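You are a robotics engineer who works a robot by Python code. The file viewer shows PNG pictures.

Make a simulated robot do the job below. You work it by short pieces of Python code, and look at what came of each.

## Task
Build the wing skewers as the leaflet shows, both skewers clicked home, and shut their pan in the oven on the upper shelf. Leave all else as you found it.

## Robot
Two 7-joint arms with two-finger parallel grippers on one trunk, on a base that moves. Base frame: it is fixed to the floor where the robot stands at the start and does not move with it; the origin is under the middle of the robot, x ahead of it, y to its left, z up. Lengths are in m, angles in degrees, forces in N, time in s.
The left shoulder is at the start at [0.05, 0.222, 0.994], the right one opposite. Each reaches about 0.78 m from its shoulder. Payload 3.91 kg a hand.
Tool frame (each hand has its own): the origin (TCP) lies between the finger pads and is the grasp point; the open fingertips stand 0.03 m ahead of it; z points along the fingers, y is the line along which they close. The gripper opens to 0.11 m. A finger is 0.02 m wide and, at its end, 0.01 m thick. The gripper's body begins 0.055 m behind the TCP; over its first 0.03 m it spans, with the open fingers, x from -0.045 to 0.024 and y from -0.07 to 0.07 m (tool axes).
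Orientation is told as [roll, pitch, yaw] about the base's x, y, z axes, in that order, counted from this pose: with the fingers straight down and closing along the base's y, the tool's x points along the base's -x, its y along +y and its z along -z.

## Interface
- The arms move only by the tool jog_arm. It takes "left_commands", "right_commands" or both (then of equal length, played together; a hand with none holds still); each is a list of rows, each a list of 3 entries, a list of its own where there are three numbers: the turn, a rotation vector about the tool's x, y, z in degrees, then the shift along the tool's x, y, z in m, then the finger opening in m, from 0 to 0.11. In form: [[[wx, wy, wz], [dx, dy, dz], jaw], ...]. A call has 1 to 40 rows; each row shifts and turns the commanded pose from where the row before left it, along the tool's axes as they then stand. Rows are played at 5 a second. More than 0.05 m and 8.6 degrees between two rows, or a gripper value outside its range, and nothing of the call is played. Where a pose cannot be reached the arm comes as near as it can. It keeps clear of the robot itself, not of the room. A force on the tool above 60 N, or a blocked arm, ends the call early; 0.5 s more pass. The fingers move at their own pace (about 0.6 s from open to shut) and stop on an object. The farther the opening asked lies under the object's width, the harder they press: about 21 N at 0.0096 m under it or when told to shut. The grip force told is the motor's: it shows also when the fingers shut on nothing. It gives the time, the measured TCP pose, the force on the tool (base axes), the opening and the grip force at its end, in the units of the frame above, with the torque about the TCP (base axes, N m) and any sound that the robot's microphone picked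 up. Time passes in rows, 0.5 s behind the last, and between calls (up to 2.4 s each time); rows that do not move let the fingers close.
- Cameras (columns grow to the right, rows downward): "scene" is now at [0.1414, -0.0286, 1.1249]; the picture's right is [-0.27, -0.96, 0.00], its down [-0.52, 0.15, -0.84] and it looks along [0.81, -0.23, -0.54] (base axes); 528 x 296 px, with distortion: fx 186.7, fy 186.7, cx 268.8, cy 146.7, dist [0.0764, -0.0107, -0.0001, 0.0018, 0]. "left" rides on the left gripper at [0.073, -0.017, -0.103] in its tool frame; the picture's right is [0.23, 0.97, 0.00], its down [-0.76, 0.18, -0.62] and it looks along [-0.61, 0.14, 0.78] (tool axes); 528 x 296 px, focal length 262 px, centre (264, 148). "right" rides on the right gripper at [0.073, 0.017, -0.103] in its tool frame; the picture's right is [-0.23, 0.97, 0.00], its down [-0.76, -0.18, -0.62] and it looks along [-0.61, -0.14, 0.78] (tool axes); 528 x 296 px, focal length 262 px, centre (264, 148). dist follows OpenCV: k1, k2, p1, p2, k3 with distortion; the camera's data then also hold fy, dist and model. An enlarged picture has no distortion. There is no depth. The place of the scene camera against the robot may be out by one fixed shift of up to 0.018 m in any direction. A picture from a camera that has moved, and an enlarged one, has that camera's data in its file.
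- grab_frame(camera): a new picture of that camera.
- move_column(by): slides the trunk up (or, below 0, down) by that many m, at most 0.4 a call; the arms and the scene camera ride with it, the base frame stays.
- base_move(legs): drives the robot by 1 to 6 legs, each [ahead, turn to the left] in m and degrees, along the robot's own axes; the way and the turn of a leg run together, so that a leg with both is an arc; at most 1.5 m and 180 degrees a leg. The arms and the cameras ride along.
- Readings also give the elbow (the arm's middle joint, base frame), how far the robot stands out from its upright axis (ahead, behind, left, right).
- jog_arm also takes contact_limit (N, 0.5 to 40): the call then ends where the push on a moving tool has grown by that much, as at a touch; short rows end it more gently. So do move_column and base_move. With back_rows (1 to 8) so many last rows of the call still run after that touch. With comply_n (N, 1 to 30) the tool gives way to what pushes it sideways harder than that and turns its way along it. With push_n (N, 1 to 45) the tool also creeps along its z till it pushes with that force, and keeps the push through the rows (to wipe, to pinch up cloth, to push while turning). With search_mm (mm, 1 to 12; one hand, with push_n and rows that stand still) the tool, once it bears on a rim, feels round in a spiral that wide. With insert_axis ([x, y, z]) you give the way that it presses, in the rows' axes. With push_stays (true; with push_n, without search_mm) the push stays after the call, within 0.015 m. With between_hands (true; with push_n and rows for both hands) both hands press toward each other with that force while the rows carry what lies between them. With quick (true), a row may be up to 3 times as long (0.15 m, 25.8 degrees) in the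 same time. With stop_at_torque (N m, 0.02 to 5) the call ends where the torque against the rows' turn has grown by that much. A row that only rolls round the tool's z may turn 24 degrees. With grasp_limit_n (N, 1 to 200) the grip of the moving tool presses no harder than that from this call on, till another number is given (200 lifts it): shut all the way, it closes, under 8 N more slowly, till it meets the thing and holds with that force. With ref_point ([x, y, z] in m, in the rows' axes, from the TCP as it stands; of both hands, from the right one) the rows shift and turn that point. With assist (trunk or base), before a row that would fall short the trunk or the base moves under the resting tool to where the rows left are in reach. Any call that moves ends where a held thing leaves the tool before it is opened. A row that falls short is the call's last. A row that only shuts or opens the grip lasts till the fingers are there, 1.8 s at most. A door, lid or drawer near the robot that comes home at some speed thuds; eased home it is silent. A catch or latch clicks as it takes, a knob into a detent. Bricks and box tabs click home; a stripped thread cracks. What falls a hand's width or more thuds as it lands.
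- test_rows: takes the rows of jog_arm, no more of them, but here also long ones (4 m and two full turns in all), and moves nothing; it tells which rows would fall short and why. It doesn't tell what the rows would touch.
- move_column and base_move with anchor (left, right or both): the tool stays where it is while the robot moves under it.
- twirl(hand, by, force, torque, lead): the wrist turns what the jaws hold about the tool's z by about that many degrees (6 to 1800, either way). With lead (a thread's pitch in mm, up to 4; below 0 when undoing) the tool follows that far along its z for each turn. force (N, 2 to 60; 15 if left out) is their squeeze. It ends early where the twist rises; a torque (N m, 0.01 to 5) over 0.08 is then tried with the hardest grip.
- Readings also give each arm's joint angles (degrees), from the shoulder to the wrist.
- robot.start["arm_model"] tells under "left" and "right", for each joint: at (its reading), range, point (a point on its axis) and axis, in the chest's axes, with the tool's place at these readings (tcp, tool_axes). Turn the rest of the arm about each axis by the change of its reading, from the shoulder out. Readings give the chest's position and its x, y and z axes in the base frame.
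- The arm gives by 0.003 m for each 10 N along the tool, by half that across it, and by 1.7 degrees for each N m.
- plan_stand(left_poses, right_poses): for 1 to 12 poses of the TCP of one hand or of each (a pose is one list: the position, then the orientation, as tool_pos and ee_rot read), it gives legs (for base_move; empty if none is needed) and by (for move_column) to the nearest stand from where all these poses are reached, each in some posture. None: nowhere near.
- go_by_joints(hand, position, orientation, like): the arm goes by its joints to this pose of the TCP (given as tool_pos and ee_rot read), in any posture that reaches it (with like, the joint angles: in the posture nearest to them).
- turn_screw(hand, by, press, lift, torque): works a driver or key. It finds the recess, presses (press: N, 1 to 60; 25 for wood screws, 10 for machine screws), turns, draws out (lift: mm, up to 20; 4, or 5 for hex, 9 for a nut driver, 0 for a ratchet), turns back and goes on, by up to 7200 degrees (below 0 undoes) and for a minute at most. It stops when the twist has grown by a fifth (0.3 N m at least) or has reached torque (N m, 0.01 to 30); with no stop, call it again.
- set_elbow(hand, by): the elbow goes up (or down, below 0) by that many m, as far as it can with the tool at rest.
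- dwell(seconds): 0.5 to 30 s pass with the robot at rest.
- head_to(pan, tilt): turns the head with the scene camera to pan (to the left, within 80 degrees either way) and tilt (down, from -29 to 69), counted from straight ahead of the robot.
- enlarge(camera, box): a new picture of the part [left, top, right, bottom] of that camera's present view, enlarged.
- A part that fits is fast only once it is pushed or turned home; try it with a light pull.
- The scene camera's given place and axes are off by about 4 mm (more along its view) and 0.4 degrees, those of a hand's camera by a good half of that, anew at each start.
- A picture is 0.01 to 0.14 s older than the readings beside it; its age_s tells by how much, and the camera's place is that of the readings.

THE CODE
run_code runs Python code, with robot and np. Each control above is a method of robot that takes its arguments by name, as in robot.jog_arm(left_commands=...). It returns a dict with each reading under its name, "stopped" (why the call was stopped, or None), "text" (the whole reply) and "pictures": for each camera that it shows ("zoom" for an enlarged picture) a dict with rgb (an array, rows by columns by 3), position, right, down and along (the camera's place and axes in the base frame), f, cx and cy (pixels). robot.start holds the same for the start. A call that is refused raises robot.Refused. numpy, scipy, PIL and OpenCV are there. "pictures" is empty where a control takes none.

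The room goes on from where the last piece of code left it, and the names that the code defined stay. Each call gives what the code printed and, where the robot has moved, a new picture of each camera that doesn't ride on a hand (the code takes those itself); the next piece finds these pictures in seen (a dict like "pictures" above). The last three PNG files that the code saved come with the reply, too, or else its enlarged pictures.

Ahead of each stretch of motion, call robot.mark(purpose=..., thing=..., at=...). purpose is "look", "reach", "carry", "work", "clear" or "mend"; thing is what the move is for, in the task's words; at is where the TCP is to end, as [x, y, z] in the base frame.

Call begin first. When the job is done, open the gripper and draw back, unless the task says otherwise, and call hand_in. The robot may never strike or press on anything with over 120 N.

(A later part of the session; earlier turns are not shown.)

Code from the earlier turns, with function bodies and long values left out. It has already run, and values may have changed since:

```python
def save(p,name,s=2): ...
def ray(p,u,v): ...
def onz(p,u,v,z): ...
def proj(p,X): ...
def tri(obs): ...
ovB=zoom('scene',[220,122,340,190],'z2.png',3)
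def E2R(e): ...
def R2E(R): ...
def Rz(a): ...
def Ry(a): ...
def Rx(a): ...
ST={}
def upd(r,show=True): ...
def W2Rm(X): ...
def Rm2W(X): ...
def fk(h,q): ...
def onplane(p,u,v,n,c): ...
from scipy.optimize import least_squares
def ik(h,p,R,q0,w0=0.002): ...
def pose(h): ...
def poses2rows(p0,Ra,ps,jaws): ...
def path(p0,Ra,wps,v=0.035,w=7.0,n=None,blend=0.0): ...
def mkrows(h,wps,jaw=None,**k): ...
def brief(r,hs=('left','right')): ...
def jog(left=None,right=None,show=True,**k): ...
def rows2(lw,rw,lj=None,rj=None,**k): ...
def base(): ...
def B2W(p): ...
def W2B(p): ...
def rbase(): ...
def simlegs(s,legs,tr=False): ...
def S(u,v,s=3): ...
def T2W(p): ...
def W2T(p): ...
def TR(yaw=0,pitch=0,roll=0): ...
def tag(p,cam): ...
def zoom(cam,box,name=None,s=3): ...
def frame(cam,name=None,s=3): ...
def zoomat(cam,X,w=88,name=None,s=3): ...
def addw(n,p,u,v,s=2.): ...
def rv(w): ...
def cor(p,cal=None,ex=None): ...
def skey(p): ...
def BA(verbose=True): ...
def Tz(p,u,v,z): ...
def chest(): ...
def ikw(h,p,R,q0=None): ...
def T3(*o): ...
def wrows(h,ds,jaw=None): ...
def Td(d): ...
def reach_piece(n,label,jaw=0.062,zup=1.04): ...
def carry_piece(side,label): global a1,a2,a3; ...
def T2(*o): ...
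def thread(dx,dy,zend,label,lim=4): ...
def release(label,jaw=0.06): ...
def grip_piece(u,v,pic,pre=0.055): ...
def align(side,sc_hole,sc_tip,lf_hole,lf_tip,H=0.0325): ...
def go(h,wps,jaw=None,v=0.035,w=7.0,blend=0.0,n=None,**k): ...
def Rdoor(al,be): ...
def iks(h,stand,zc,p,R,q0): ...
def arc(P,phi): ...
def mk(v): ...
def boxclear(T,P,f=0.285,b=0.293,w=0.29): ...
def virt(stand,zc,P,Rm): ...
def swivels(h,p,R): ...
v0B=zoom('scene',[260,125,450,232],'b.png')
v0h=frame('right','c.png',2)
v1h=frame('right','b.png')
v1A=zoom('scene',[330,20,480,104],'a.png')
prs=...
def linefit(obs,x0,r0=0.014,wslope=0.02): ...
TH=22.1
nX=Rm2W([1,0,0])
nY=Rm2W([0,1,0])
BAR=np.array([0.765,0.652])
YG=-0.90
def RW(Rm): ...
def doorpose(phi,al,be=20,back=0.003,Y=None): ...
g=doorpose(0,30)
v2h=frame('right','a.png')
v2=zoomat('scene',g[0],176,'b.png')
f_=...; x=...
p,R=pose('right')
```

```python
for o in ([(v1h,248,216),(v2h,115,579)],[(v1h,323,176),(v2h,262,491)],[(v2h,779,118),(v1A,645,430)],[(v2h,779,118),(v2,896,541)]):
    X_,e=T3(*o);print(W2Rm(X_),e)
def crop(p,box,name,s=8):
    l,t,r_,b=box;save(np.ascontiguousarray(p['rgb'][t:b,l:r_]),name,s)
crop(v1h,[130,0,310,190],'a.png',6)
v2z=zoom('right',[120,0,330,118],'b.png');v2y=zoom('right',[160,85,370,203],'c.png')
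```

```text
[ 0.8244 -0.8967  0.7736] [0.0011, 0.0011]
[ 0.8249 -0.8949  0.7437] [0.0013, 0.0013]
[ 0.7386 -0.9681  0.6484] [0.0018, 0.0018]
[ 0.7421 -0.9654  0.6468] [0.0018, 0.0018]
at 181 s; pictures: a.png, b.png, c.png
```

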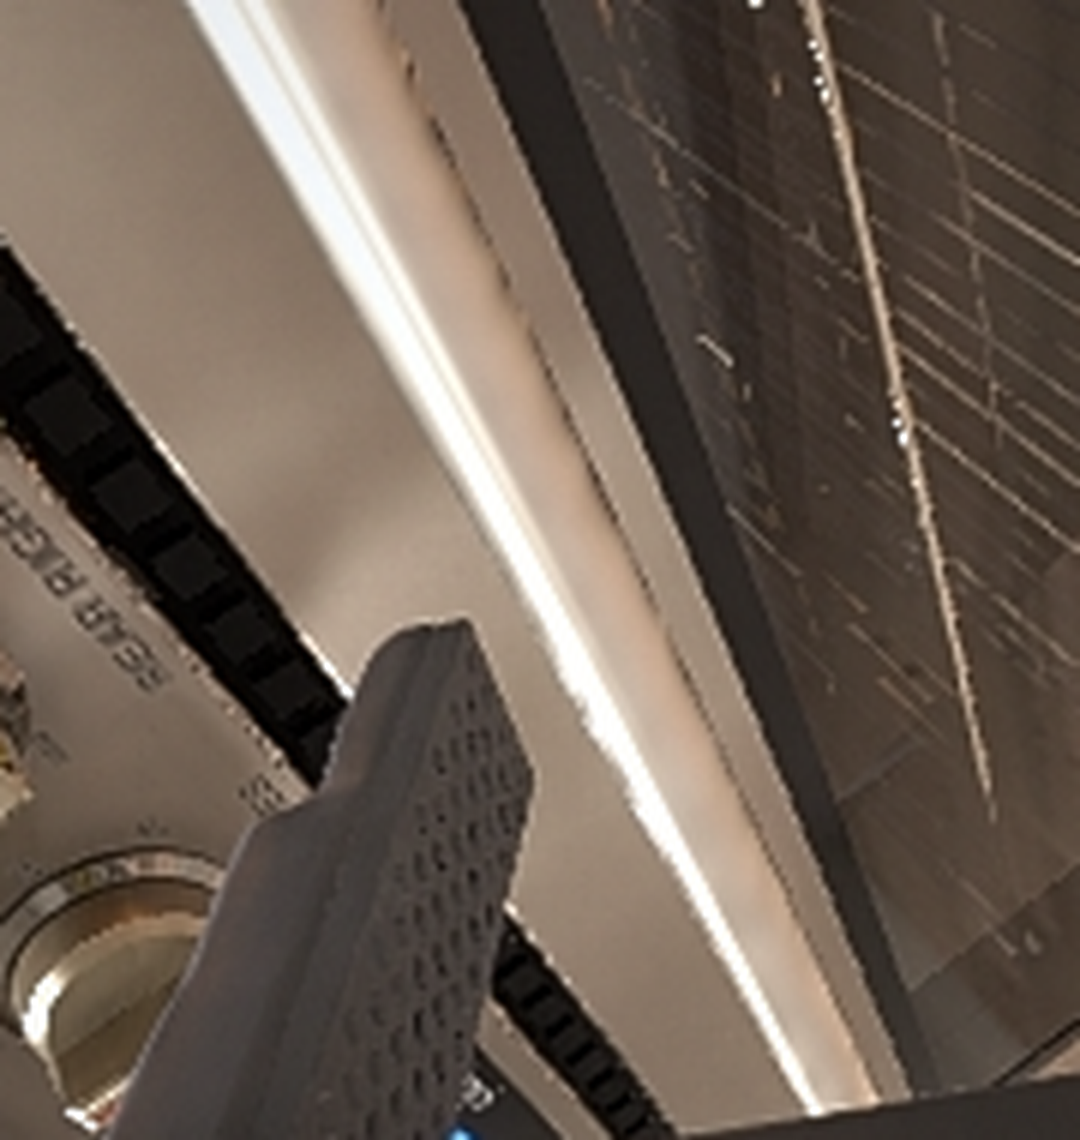

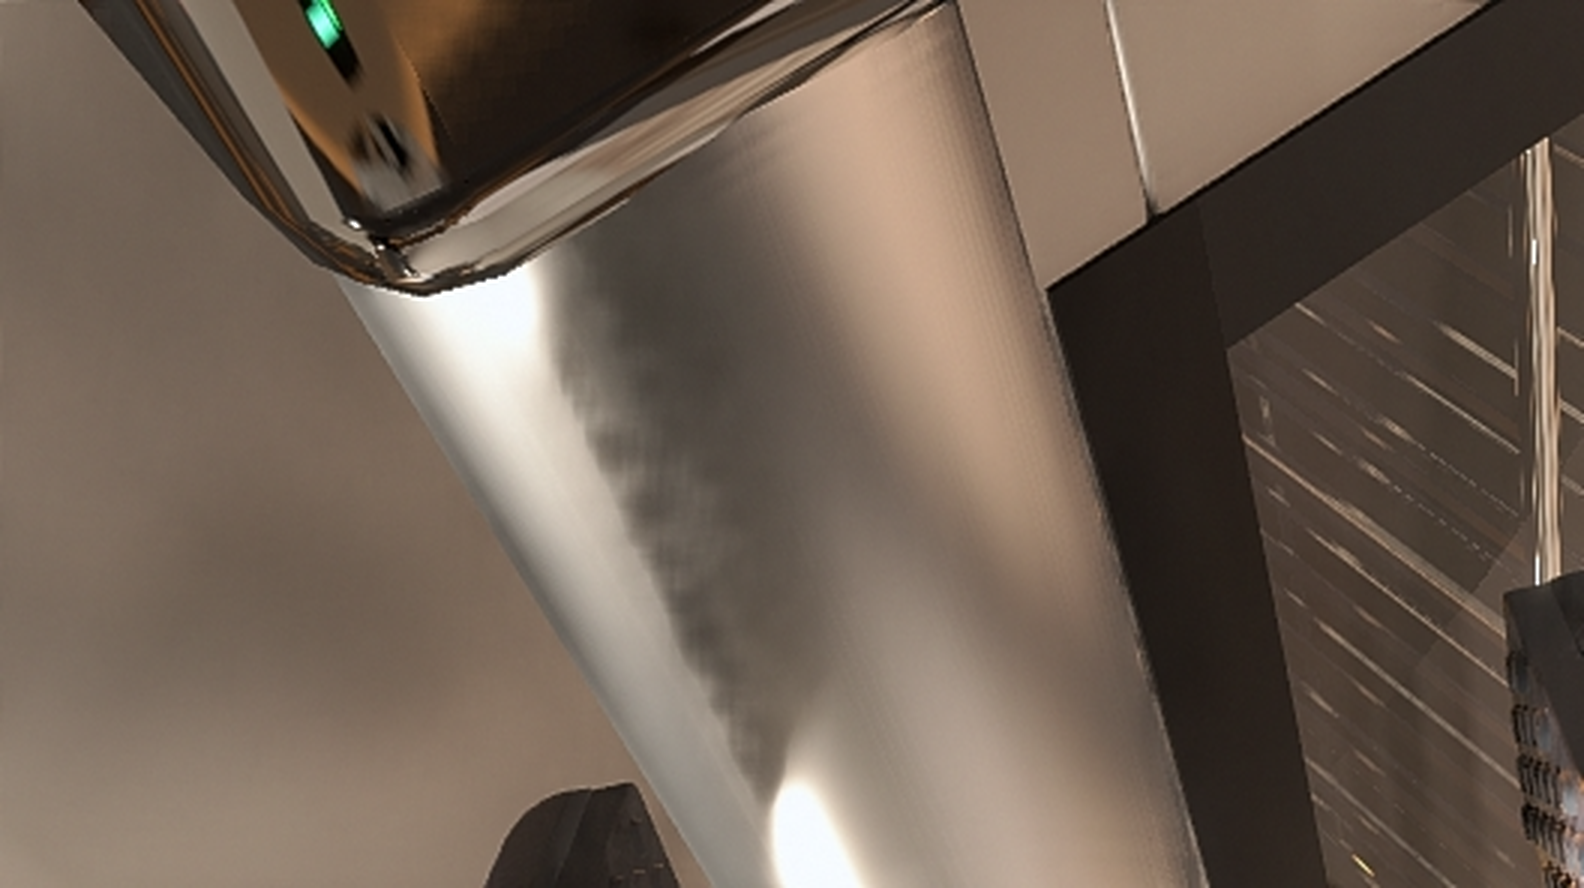

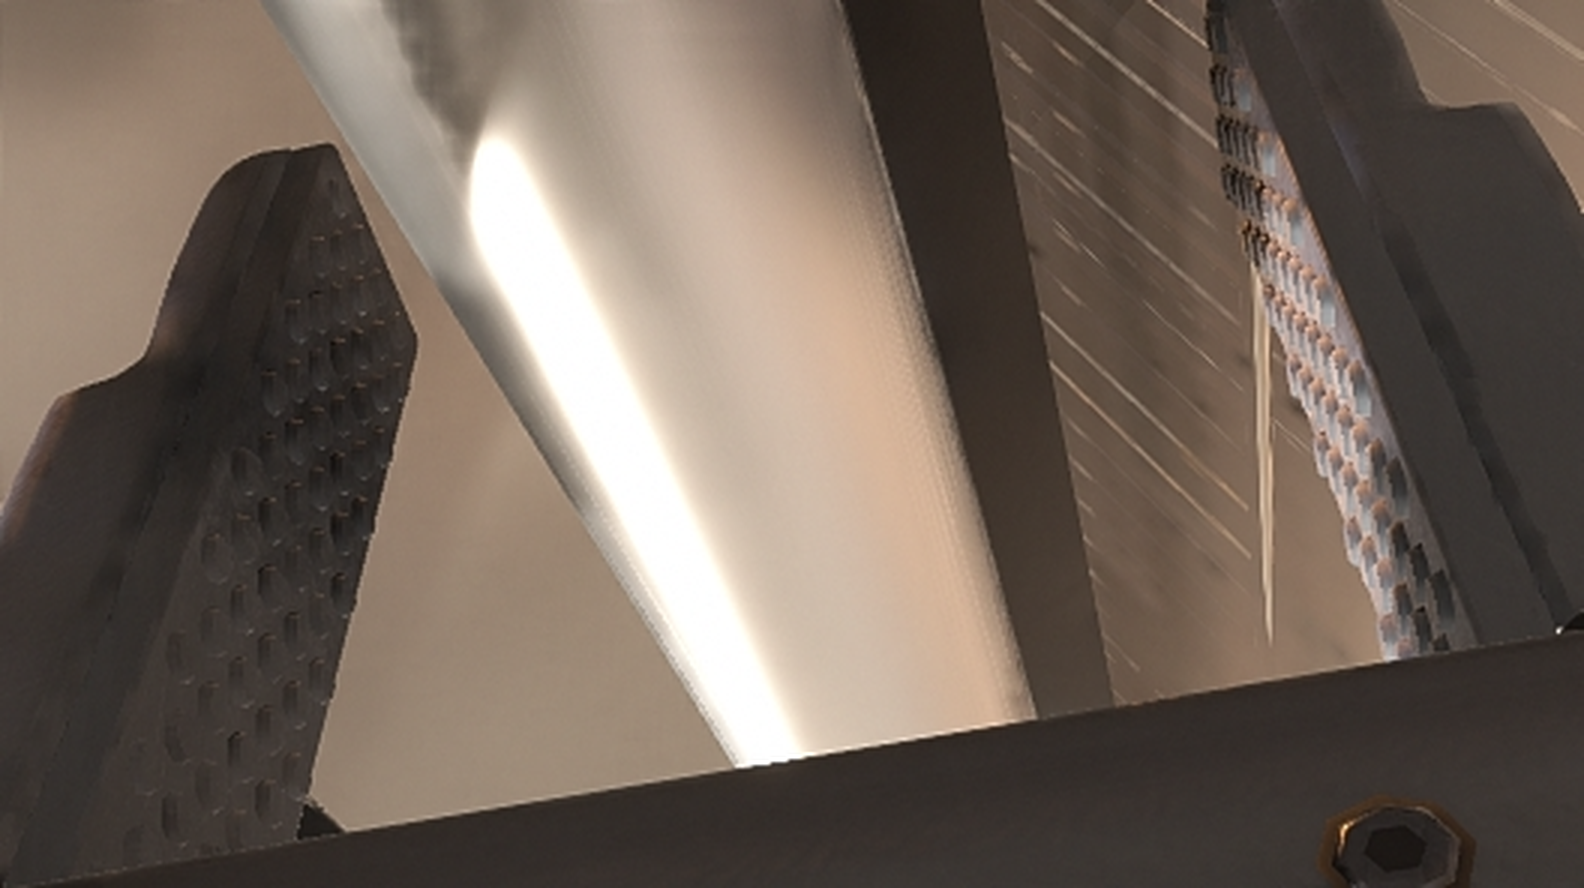

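```python
ob=[(v1h,483,0,1),(v1h,792,556,1),(v1h,580,0,-1),(v1h,831,550,-1),(v2z,340,285,1),(v2y,736,766,1),(v2z,958,5,-1),(v2y,1038,718,-1)]
print(linefit(ob,[0.76,0.655]))
x,f_=linefit(ob+[(v2,0,62,1),(v2,610,300,1),(v2,0,140,-1),(v2,600,410,-1),(v0B,793,394,0)],[0.76,0.655]);print(x,f_)
print(R.T@(Rm2W([x[0],YG,x[1]])-p))
X_,e=T3((v2z,1152,217),(v1A,631,472));print(W2Rm(X_),e)
print('top edge',linefit([(v1h,390,120,0),(v1h,560,340,0),(v2h,0,35,0),(v2h,470,458,0)],[0.82,0.71]))
```

```text
(array([0.7591, 0.6558, 0.0098, 0.0131]), array([-0.1,  1.6,  0.5, -0.2, -0.6, -1. ,  0.5, -0.8,  0.5, -0.3]))
[ 0.7563  0.6563 -0.0192  0.0131] [-0.4  2.7  0.5  2.6 -1.  -1.2  0.4  0.5 -0.4  0.  -1.1 -3.2  0.8 -1.
 -0.3]
[-0.0057 -0.0003 -0.004 ]
[ 0.7446 -0.9652  0.6382] [0.0046, 0.0046]
top edge (array([ 0.8331,  0.7121, -0.002 ,  0.014 ]), array([ 0.5, -0.5, -0.2,  0.2, -0.1,  0. ]))
at 181 s; pictures: none, as the robot has not moved
```

```python
BAR=np.array([0.758,0.656]);YG=-0.904
r=jog(right=wrows('right',[[0,0,0]],jaw=0.0))
def doorrows(seq,jaw=0.0,step=2.2,be=20):
    # seq: list of (phi,alpha); rows relative between modelled poses
    ps=[]
    for (f0,a0),(f1,a1) in zip(seq[:-1],seq[1:]):
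        n=int(np.ceil(max(abs(f1-f0)/step,abs(a1-a0)/5)))+2
        sp=np.minimum(np.minimum(np.arange(1,n+1),np.arange(n,0,-1))/3,1);u=np.cumsum(sp)/sp.sum()
        ps+=[doorpose(f0+(f1-f0)*t,a0+(a1-a0)*t,be=be,back=-0.002) for t in u]
    return poses2rows(*doorpose(*seq[0],be=be,back=-0.002),ps,[jaw]*len(ps))
def Fm(r,h='right'): return W2Rm(r.get(h+'_mean force',r[h+'_contact_force'])).round(1)
if 0.02<r['right_width']<0.032:
    robot.mark(purpose="work", thing="oven door", at=doorpose(60,22)[0].tolist())
    r=jog(right=doorrows([(0,30),(20,30)]));print(Fm(r),W2Rm(ST['right_tool_pos']))
v3h=frame('right','a.png',2)
```

```text
t 181.4 stopped None base [0.6565, -1.1813, 110.6] chest [0.655, -1.1815, 0.7706]
  right [1.0449, -0.5516, 0.6576] [-61.8, -9.9, 129.4] F [4.3, 0.9, 7.9] T [-0.18, 0.01, 0.1] w 0.0279 g 21.3 q [113.1, 81.5, -120.3, 102.8, 28.8, -82.9, 16.6] elb [1.0977, -0.8969, 0.7841]
  >> left_mean force: [0.26, -0.24, 0.28]
  >> right_mean force: [2.09, 0.83, 3.89]
  >> right joints allow a turn about the tool's z of: [150.0, -190.0]
t 184.2 stopped None base [0.6565, -1.1813, 110.6] chest [0.6547, -1.183, 0.7687]
  right [0.9031, -0.6089, 0.6017] [-62.5, -9.6, 129.5] F [1.4, -3.4, 12.2] T [-0.13, -0.4, 0.06] w 0.0279 g 20.6 q [103.5, 62.6, -122.4, 115.8, 33.1, -103.1, 43.0] elb [1.0344, -0.8279, 0.7957]
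  >> right joints allow a turn about the tool's z of: [140.0, -220.0]
[ 0.  -3.7 12.2] [ 0.6077 -0.9039  0.6017]
at 184 s; pictures: scene, a.png
```

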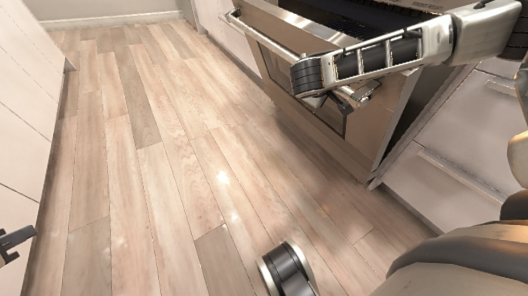

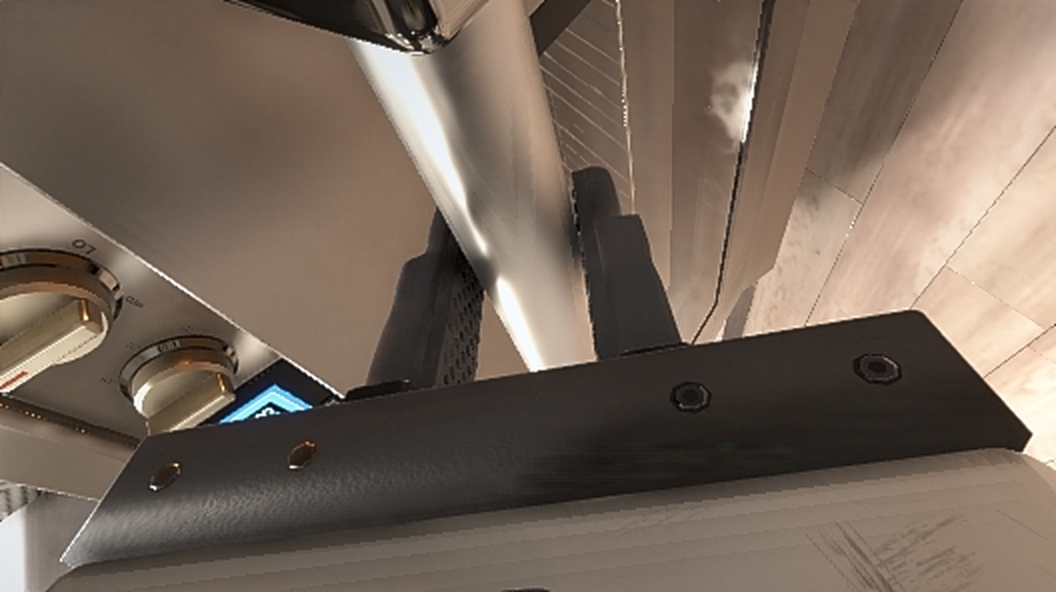

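```python
def barfit(pic,pts,s=1.5):
    ob=[(pic,u*s,v*s,sg) for (u,v),sg in zip(pts,(1,1,-1,-1))]
    rays=[(W2Rm(o),W2Rm(d),sg) for (o,d),sg in [(ray(cor(p_),*S(u,v)),sg) for p_,u,v,sg in ob]]
    p,R=np.array(pic['st']['right_tool_pos']),E2R(pic['st']['right_ee_rot']);pm=W2Rm(p)
    def f(x):
        out=[]
        for o,d,sg in rays:
            n=np.cross(d,[0,1,0]);n/=np.linalg.norm(n);out.append((o-[x[0],0,x[1]])@n-sg*0.0133)
        return out
    x=least_squares(f,pm[[0,2]],x_scale=0.01).x
    return x,R.T@(Rm2W([x[0],pm[1],x[1]])-p)
print(barfit(v3h,[(348,42),(532,370),(520,0),(598,358)]),arc(BAR,20))
rows=doorrows([(20,30),(45,27)],jaw=0.023)+[[[0,0,0],[0,0,0],0.023]]*2
t=robot.test_rows(right_commands=rows)['text'];print(t)
if 'every' in t:
    r=jog(right=rows);print(Fm(r),W2Rm(ST['right_tool_pos']),arc(BAR,45))
v4h=frame('right','a.png',2);v4=frame('scene','b.png',3)
```

```text
(array([0.6172, 0.5994]), array([ 0.0032, -0.0026,  0.0089])) [0.6073 0.5987]
every row is in reach
t 187.5 stopped None base [0.6565, -1.1813, 110.6] chest [0.6554, -1.1831, 0.7691]
  right [0.7684, -0.662, 0.4612] [-64.8, -9.0, 130.1] F [-1.1, 0.6, 5.1] T [-0.05, -0.17, -0.02] w 0.0279 g 10.2 q [78.3, 30.3, -120.7, 99.4, 35.9, -112.2, 67.7] elb [0.8816, -0.7653, 0.7049]
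  >> left_mean force: [0.22, 0.28, -0.15]
  >> right_mean force: [-2.14, 1.05, 4.84]
  >> right joints allow a turn about the tool's z of: [110.0, -250.0]
[-1.6  1.8  4.8] [ 0.4629 -0.9025  0.4612] [0.461  0.4609]
at 188 s; pictures: scene, a.png, b.png
```

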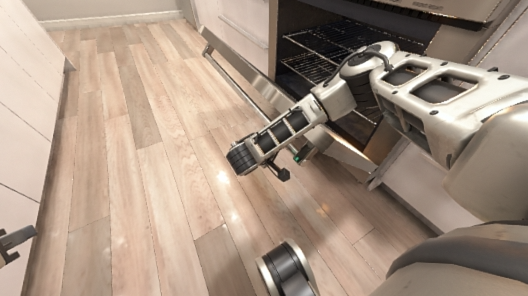

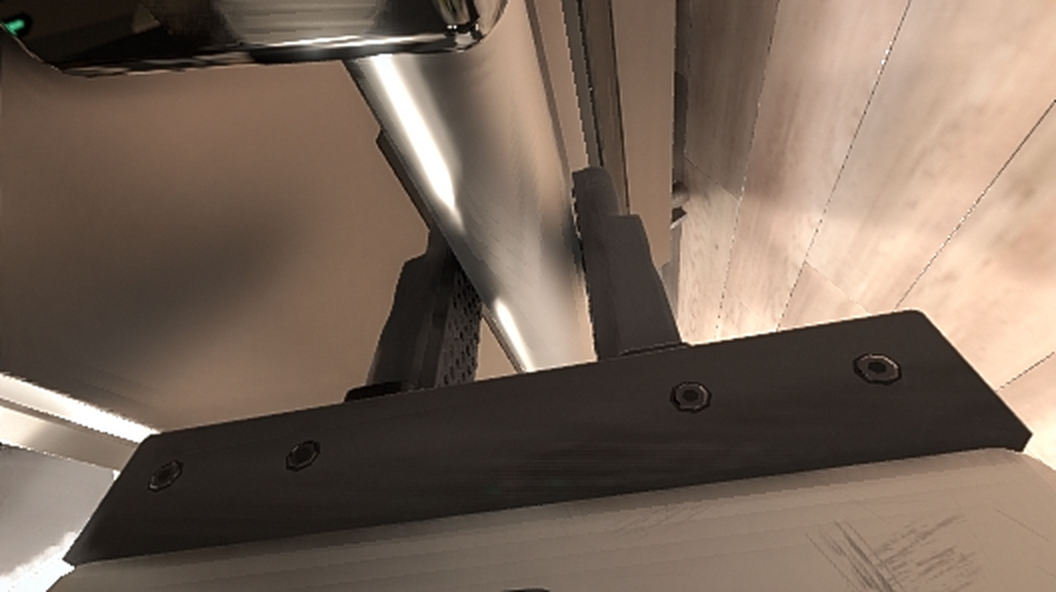

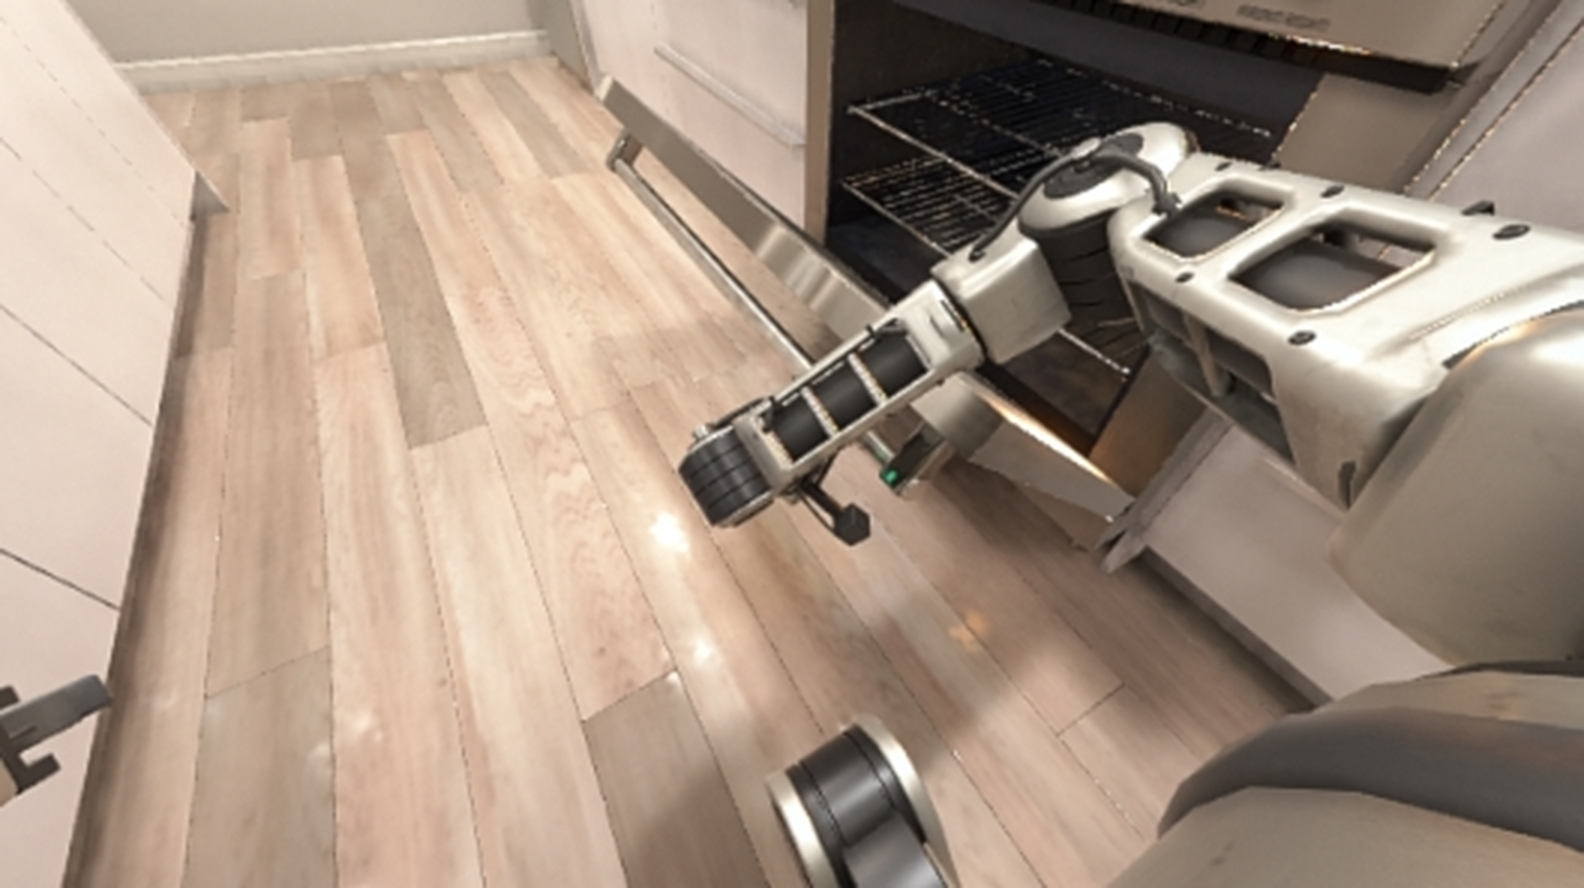

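```python
print(barfit(v4h,[(342,62),(521,372),(524,2),(598,358)]))
v4A=zoom('scene',[260,0,450,106],'a.png');v4B=zoom('scene',[275,100,435,190],'b.png')
def bright(p,name,g=0.55,s=3): save((255*(p['rgb']/255.)**g).astype(np.uint8),name,s)
bright(v4A,'a.png')
for seq in ([(45,27),(60,18)],[(45,27),(70,12)],[(45,27),(76,8)]):
    print(seq,robot.test_rows(right_commands=doorrows(seq,jaw=0.023))['text'])
```

```text
(array([0.4631, 0.4608]), array([0.0001, 0.0003, 0.0004]))
[(45, 27), (60, 18)] every row is in reach
[(45, 27), (70, 12)] right hand would fall short: row 12, 13, 14 (row 12: the arm would meet the robot's body; short by 0.011 m and 1.0 degrees; no clear posture reaches the last pose from here; it does with the tool turned by [-5.0, 9.0, 11.0] degrees about the base axes; with assist the robot looks for a place from which the rows are in reach)
[(45, 27), (76, 8)] right hand would fall short: row 12, 13, 14, 15, 16, 17 (row 12: the arm would meet the robot's body; short by 0.008 m and 1.0 degrees; no clear posture reaches the last pose from here; with assist the robot looks for a place from which the rows are in reach)
at 188 s; pictures: scene, b.png, a.png
```

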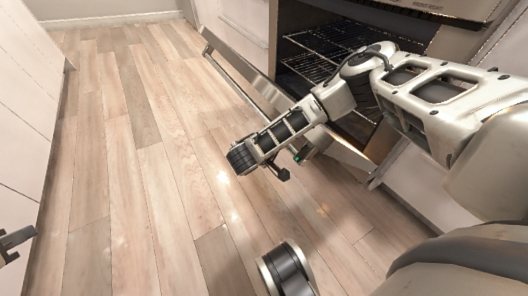

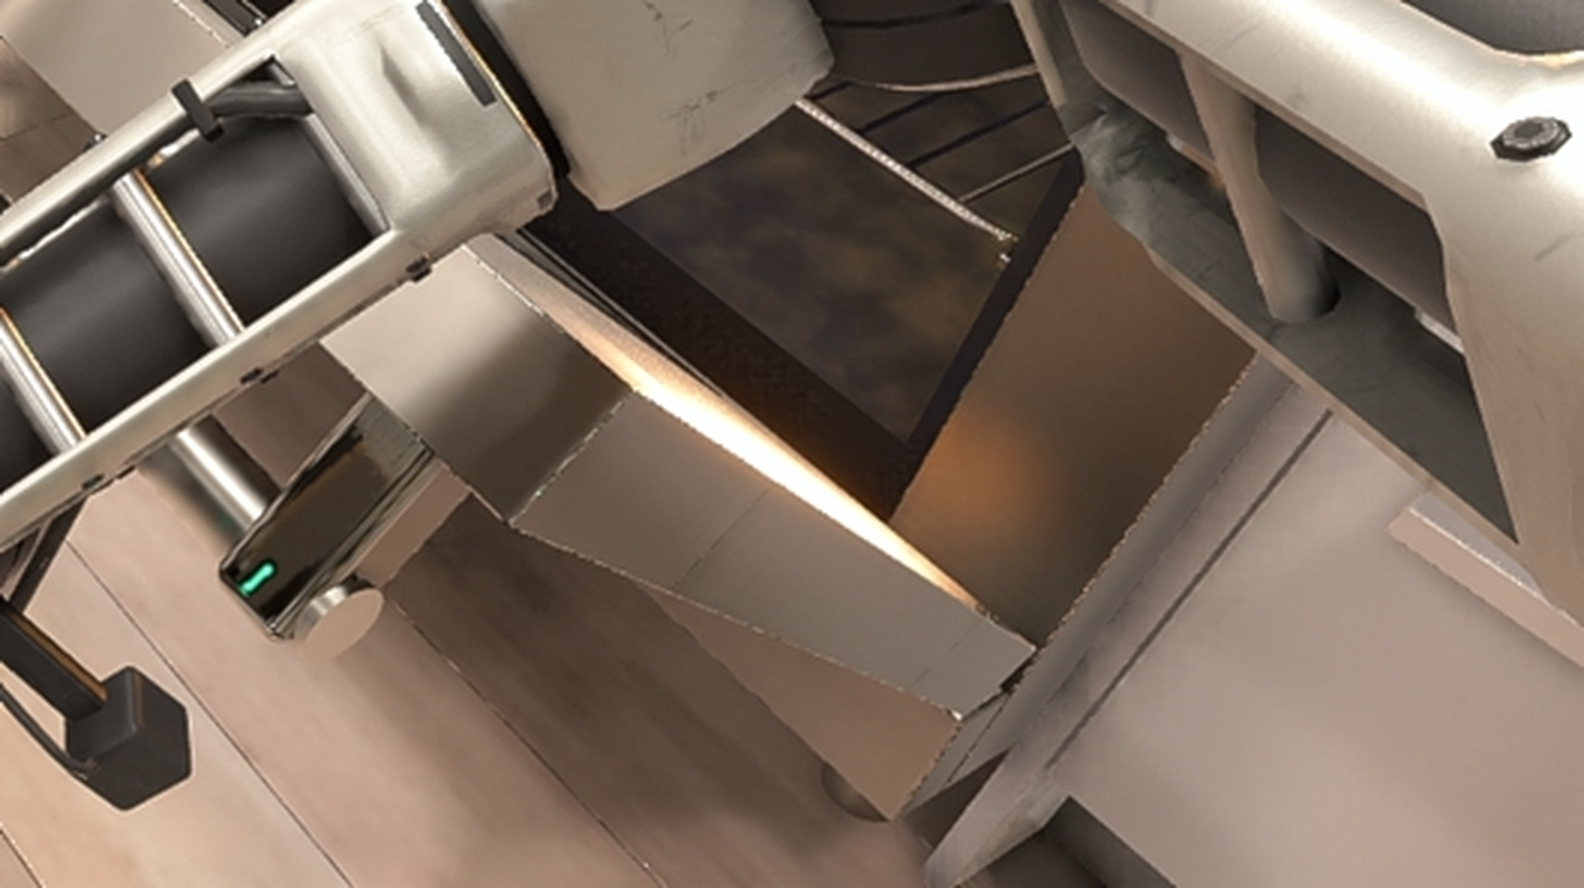

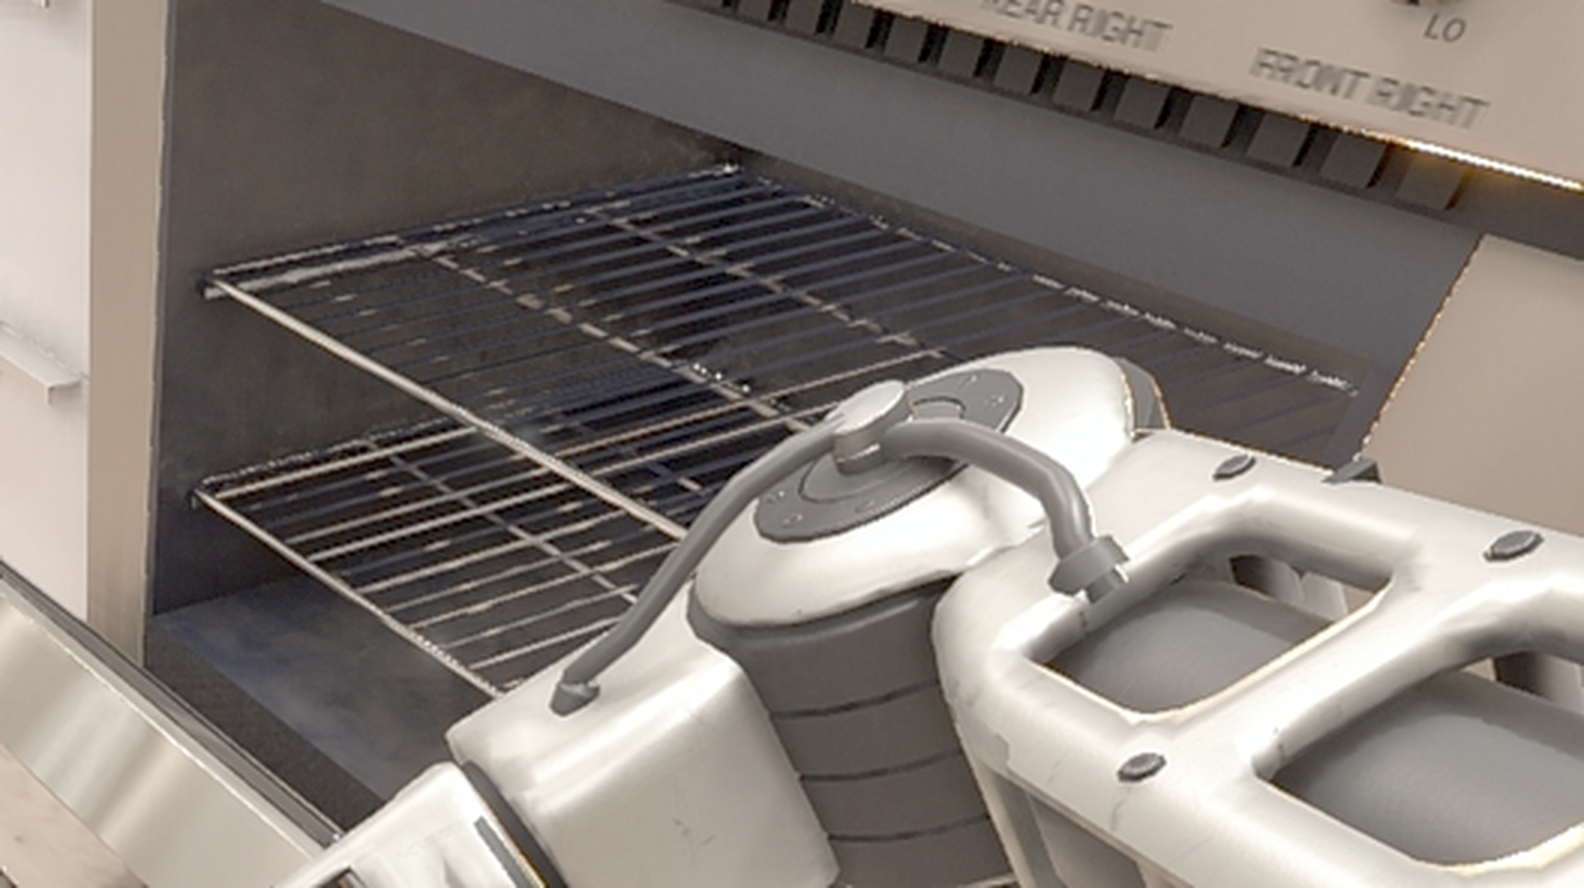

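```python
def onY(p_,u,v,Y): return W2Rm(onplane(cor(p_),*S(u,v),nY,Y))
def onX(p_,u,v,X): return W2Rm(onplane(cor(p_),*S(u,v),nX,X))
def onZ(p_,u,v,Z): return W2Rm(onz(cor(p_),*S(u,v),Z))
print([onY(v4B,u,v,-1.07) for u,v in [(510,522),(636,391),(959,718),(1035,650)]])
rows=doorrows([(45,27),(63,17)],jaw=0.023)+[[[0,0,0],[0,0,0],0.023]]*2
t=robot.test_rows(right_commands=rows)['text'];print(t)
if 'every' in t:
    r=jog(right=rows);print(Fm(r),W2Rm(ST['right_tool_pos']),arc(BAR,63),W2Rm(ST['right_elbow']))
v5h=frame('right','a.png',2);v5=frame('scene','b.png',3);v5A=zoom('scene',[260,0,500,135]);bright(v5A,'c.png')
```

```text
[array([ 0.4602, -1.07  ,  0.5472]), array([ 0.4892, -1.07  ,  0.575 ]), array([ 0.8296, -1.07  ,  0.1897]), array([ 0.8626, -1.07  ,  0.2174])]
every row is in reach
t 190.2 stopped None base [0.6565, -1.1813, 110.6] chest [0.6549, -1.1824, 0.7711]
  right [0.7108, -0.6864, 0.3288] [-74.2, -5.8, 131.2] F [0.0, 0.2, 2.9] T [-0.01, -0.12, -0.07] w 0.0279 g 10.2 q [56.3, 4.8, -125.1, 56.9, 32.0, -106.5, 67.4] elb [0.7709, -0.829, 0.5939]
  >> left_mean force: [0.29, 0.11, -0.07]
  >> right_mean force: [-0.27, 0.69, 2.54]
  >> right joints allow a turn about the tool's z of: [130.0, -240.0]
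[0.  0.7 2.5] [ 0.4003 -0.9034  0.3288] [0.3992 0.3295] [ 0.4024 -1.0581  0.5939]
at 190 s; pictures: scene, a.png, b.png, c.png
```

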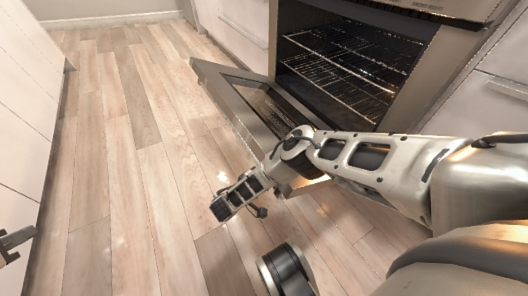

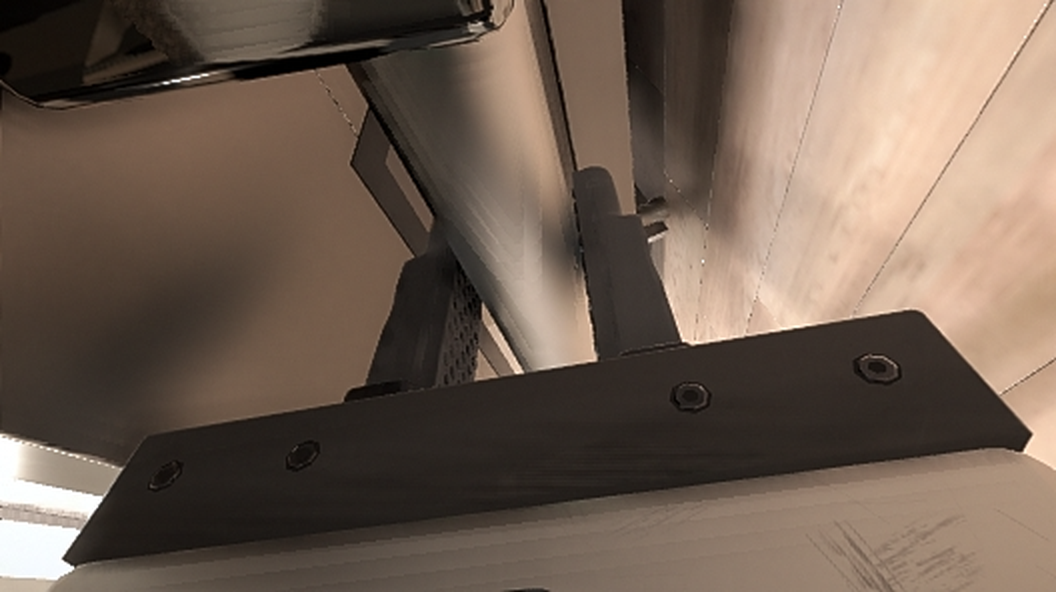

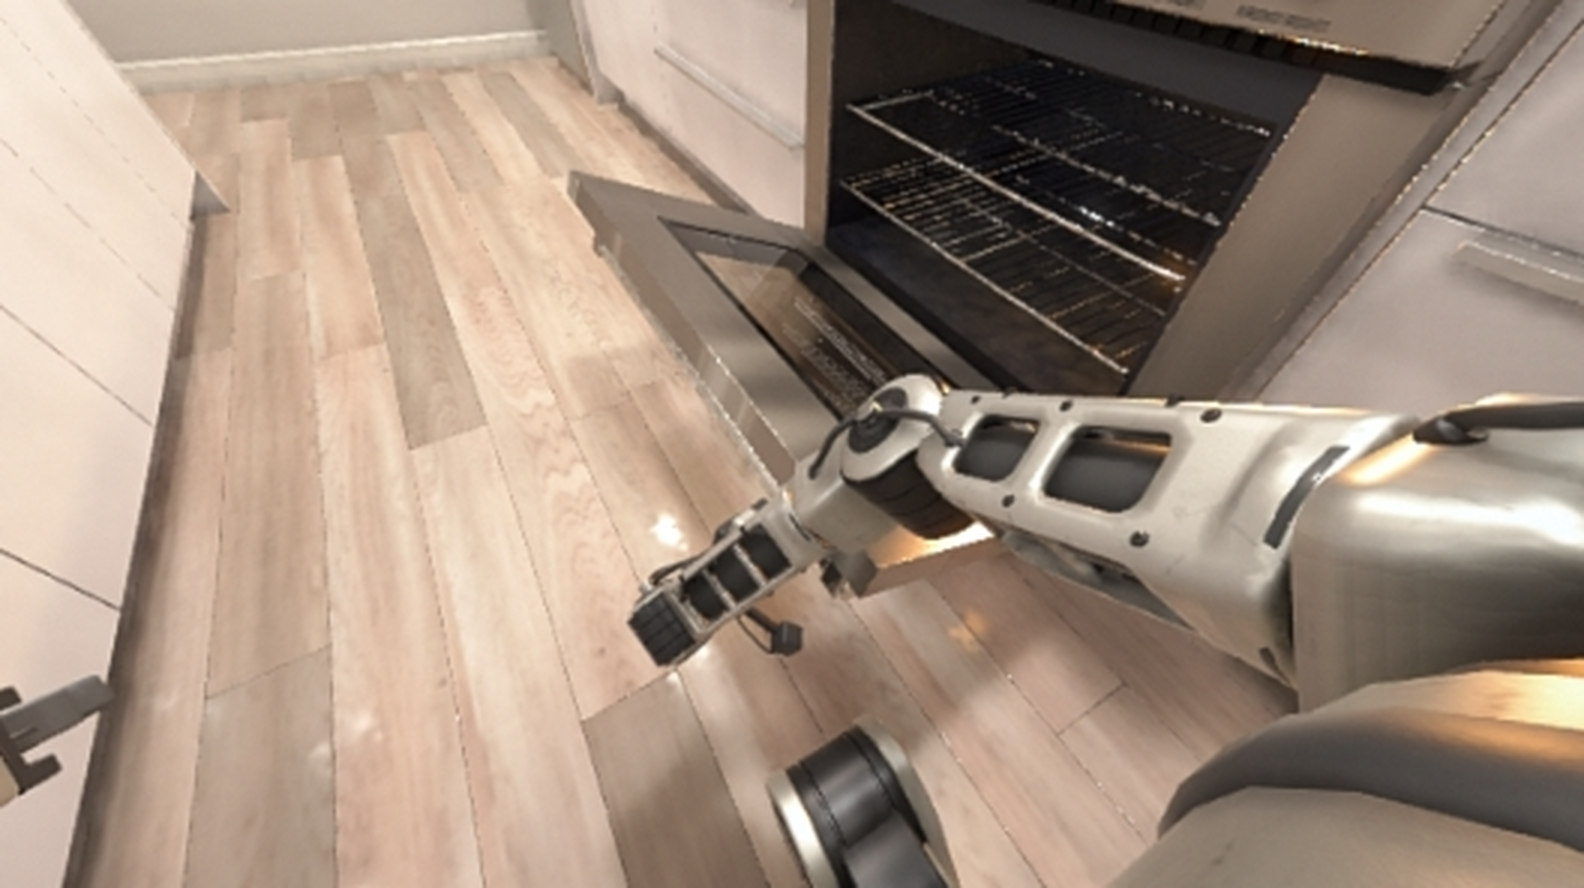

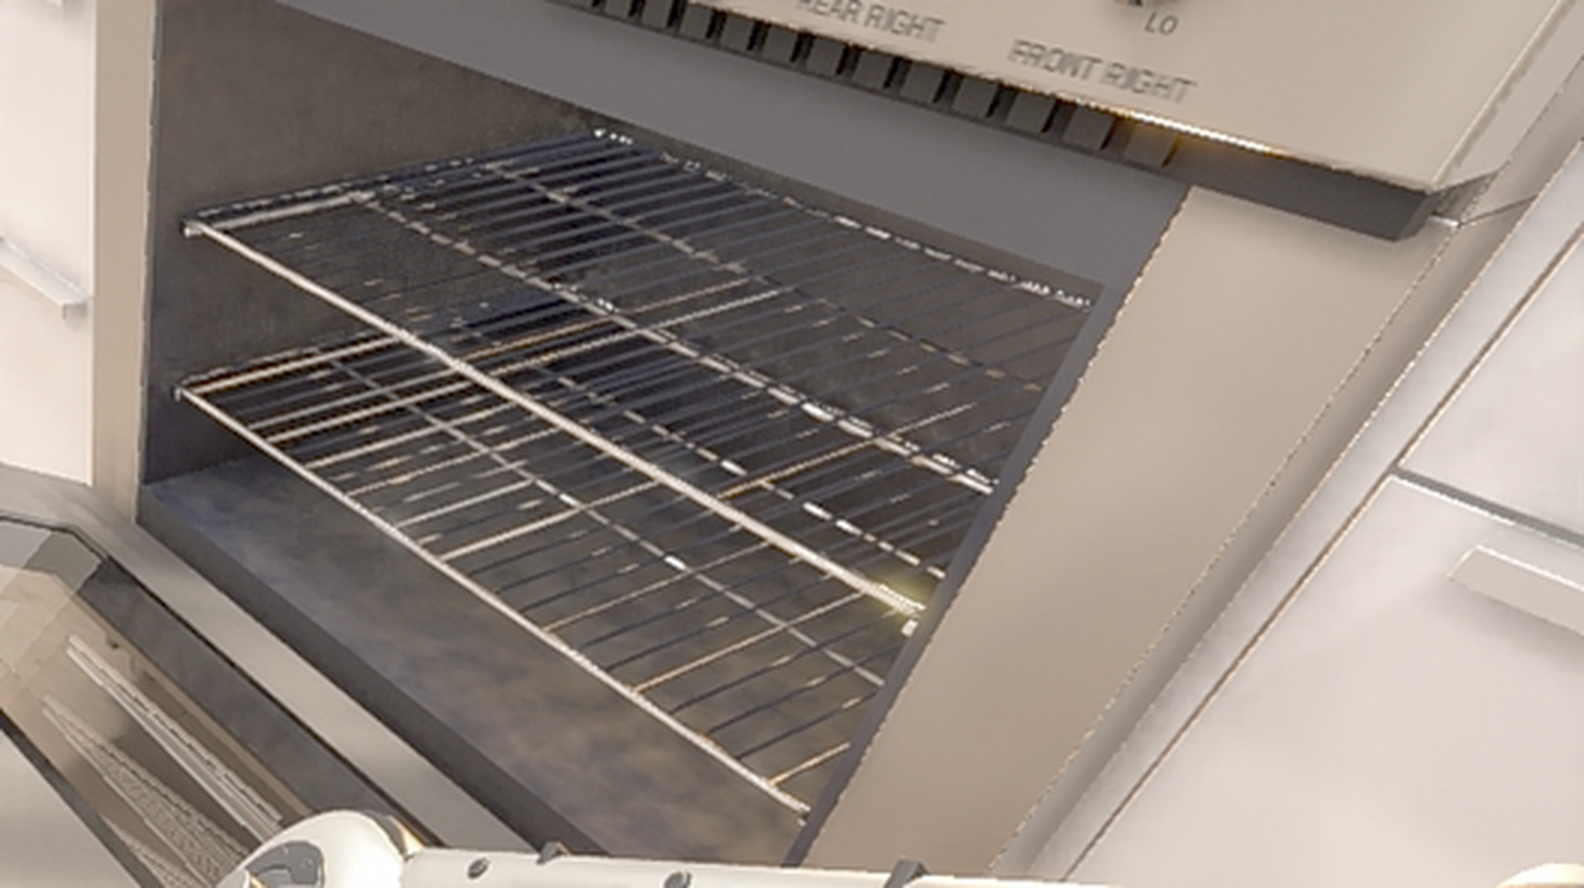

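```python
print('frame',[onX(v5A,u,v,0.868) for u,v in [(1105,287),(275,0),(156,0),(137,520),(1192,187),(805,865),(784,860)]])
for Xp in (0.88,0.9,0.92): print('rack',[onX(v5A,u,v,Xp) for u,v in [(195,229),(921,611),(183,393),(808,812)]])
ob=[(v1h,795,0,0),(v1h,884,400,0),(v2z,1538,145,0),(v2y,1269,630,0),(v5A,195,229,0),(v5A,921,611,0)]
print(linefit(ob,[0.9,0.5]))
print(linefit(ob[2:],[0.9,0.5]))
print('lower',linefit([(v2h,1213,5,0),(v2h,1138,340,0),(v5A,183,393,0),(v5A,808,812,0),(v0B,248,10,0),(v0B,622,400,0),(v3h,617*1.5,10*1.5,0),(v3h,632*1.5,200*1.5,0)],[0.9,0.36]))
for Z in (0.49,0.505): print([onZ(v5A,u,v,Z) for u,v in [(195,229),(921,611),(600,133),(360,195),(490,165),(992,487),(716,497)]])
```

```text
frame [array([ 0.868 , -0.9738,  0.668 ]), array([ 0.868 , -0.3921,  0.6663]), array([ 0.868 , -0.2455,  0.6413]), array([ 0.868 , -0.2459,  0.2153]), array([ 0.868 , -0.9841,  0.7081]), array([ 0.868 , -0.9871,  0.3456]), array([ 0.868 , -0.9747,  0.3397])]
rack [array([ 0.88  , -0.2982,  0.4958]), array([ 0.88  , -0.9683,  0.5059]), array([ 0.88  , -0.2954,  0.3596]), array([ 0.88  , -0.9683,  0.3681])]
rack [array([ 0.9   , -0.2701,  0.4845]), array([ 0.9   , -0.9601,  0.495 ]), array([ 0.9   , -0.2672,  0.3443]), array([ 0.9   , -0.9602,  0.3531])]
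rack [array([ 0.92  , -0.2419,  0.4733]), array([ 0.92  , -0.952 ,  0.4841]), array([ 0.92  , -0.2389,  0.329 ]), array([ 0.92  , -0.9521,  0.338 ])]
(array([ 0.895 ,  0.4985, -0.015 ,  0.014 ]), array([ 1. ,  4.6, -0.9,  1.7, -5.3, -1.1, -0.7,  0. ]))
(array([ 0.91  ,  0.4873, -0.0186,  0.014 ]), array([-1.8,  1.9, -1.6,  1.5, -0.9,  0. ]))
lower (array([ 0.8922,  0.3592, -0.0044,  0.014 ]), array([ 2. , -0.1, -5.4, -0.3,  2.3, -4. ,  2.8,  2.7, -0.2,  0. ]))
[array([ 0.8903, -0.2838,  0.49  ]), array([ 0.9092, -0.9564,  0.49  ]), array([ 1.3878, -0.2601,  0.49  ]), array([ 1.0651, -0.2856,  0.49  ]), array([ 1.224 , -0.2802,  0.49  ]), array([ 1.0697, -0.892 ,  0.49  ]), array([ 0.9113, -0.8148,  0.49  ])]
[array([ 0.8635, -0.3214,  0.505 ]), array([ 0.8817, -0.9676,  0.505 ]), array([ 1.3415, -0.2986,  0.505 ]), array([ 1.0315, -0.3232,  0.505 ]), array([ 1.1841, -0.318 ,  0.505 ]), array([ 1.0359, -0.9057,  0.505 ]), array([ 0.8837, -0.8315,  0.505 ])]
at 190 s; pictures: none, as the robot has not moved
```

```python
def WP(P,al,be): return Rm2W(P),RW(Rdoor(al,be))
w=[WP([0.315,-0.895,0.36],17,27),WP([0.32,-0.85,0.57],15,50),WP([0.55,-0.85,0.575],12,42),WP([0.80,-0.875,0.505],7,25)]
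rows=mkrows('right',w,jaw=0.05,v=0.03,blend=0.025);print(len(rows),robot.test_rows(right_commands=rows)['text'])
rows2_=mkrows('right',w+[WP([0.89,-0.835,0.492],7,25),WP([0.62,-0.835,0.492],7,25)],jaw=0.05,v=0.045,blend=0.025);print(len(rows2_),robot.test_rows(right_commands=rows2_)['text'])
```

```text
29 every row is in reach
28 every row is in reach
at 190 s; pictures: scene
```

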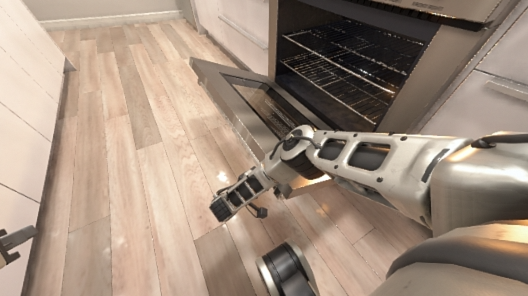

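```python
DOORPOSE=pose('right');DOORQ=ST['right_joint angles'];DOORBASE=rbase()
robot.mark(purpose="clear", thing="oven door handle", at=w[0][0].tolist())
r=jog(right=wrows('right',[[0,0,0]],jaw=0.05))
robot.mark(purpose="reach", thing="upper shelf", at=Rm2W([0.89,-0.835,0.492]).tolist())
r=go('right',w,jaw=0.05,v=0.03,blend=0.025);print(W2Rm(ST['right_tool_pos']),W2Rm(ST['right_elbow']))
v6h=frame('right');bright(v6h,'a.png',0.7);v6=frame('scene');bright(v6,'b.png',0.8)
```

```text
t 190.8 stopped None base [0.6565, -1.1813, 110.6] chest [0.6549, -1.1823, 0.7711]
  right [0.7096, -0.6858, 0.3276] [-74.2, -5.6, 131.2] F [-0.8, -0.3, -0.1] T [0.01, 0.0, 0.01] w 0.0498 g 0.1 q [56.2, 4.6, -125.1, 56.6, 32.0, -106.4, 67.3] elb [0.7673, -0.8277, 0.5948]
  >> left_mean force: [-0.32, 0.13, -0.37]
  >> right_mean force: [-0.08, -0.16, 1.23]
  >> right joints allow a turn about the tool's z of: [130.0, -240.0]
t 197.2 stopped None base [0.6565, -1.1813, 110.6] chest [0.6549, -1.1823, 0.7713]
  right [1.0713, -0.509, 0.5038] [-83.5, -3.2, 137.3] F [-0.3, 0.3, -0.8] T [-0.01, 0.0, 0.01] w 0.0498 g 0.0 q [75.9, 63.8, -121.0, 75.9, -0.8, -74.6, 46.9] elb [1.0374, -0.834, 0.7238]
  >> right joints allow a turn about the tool's z of: [140.0, -230.0]
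[ 0.8011 -0.8747  0.5038] [ 0.6474 -1.163   0.7238]
at 197 s; pictures: scene, a.png, b.png
```

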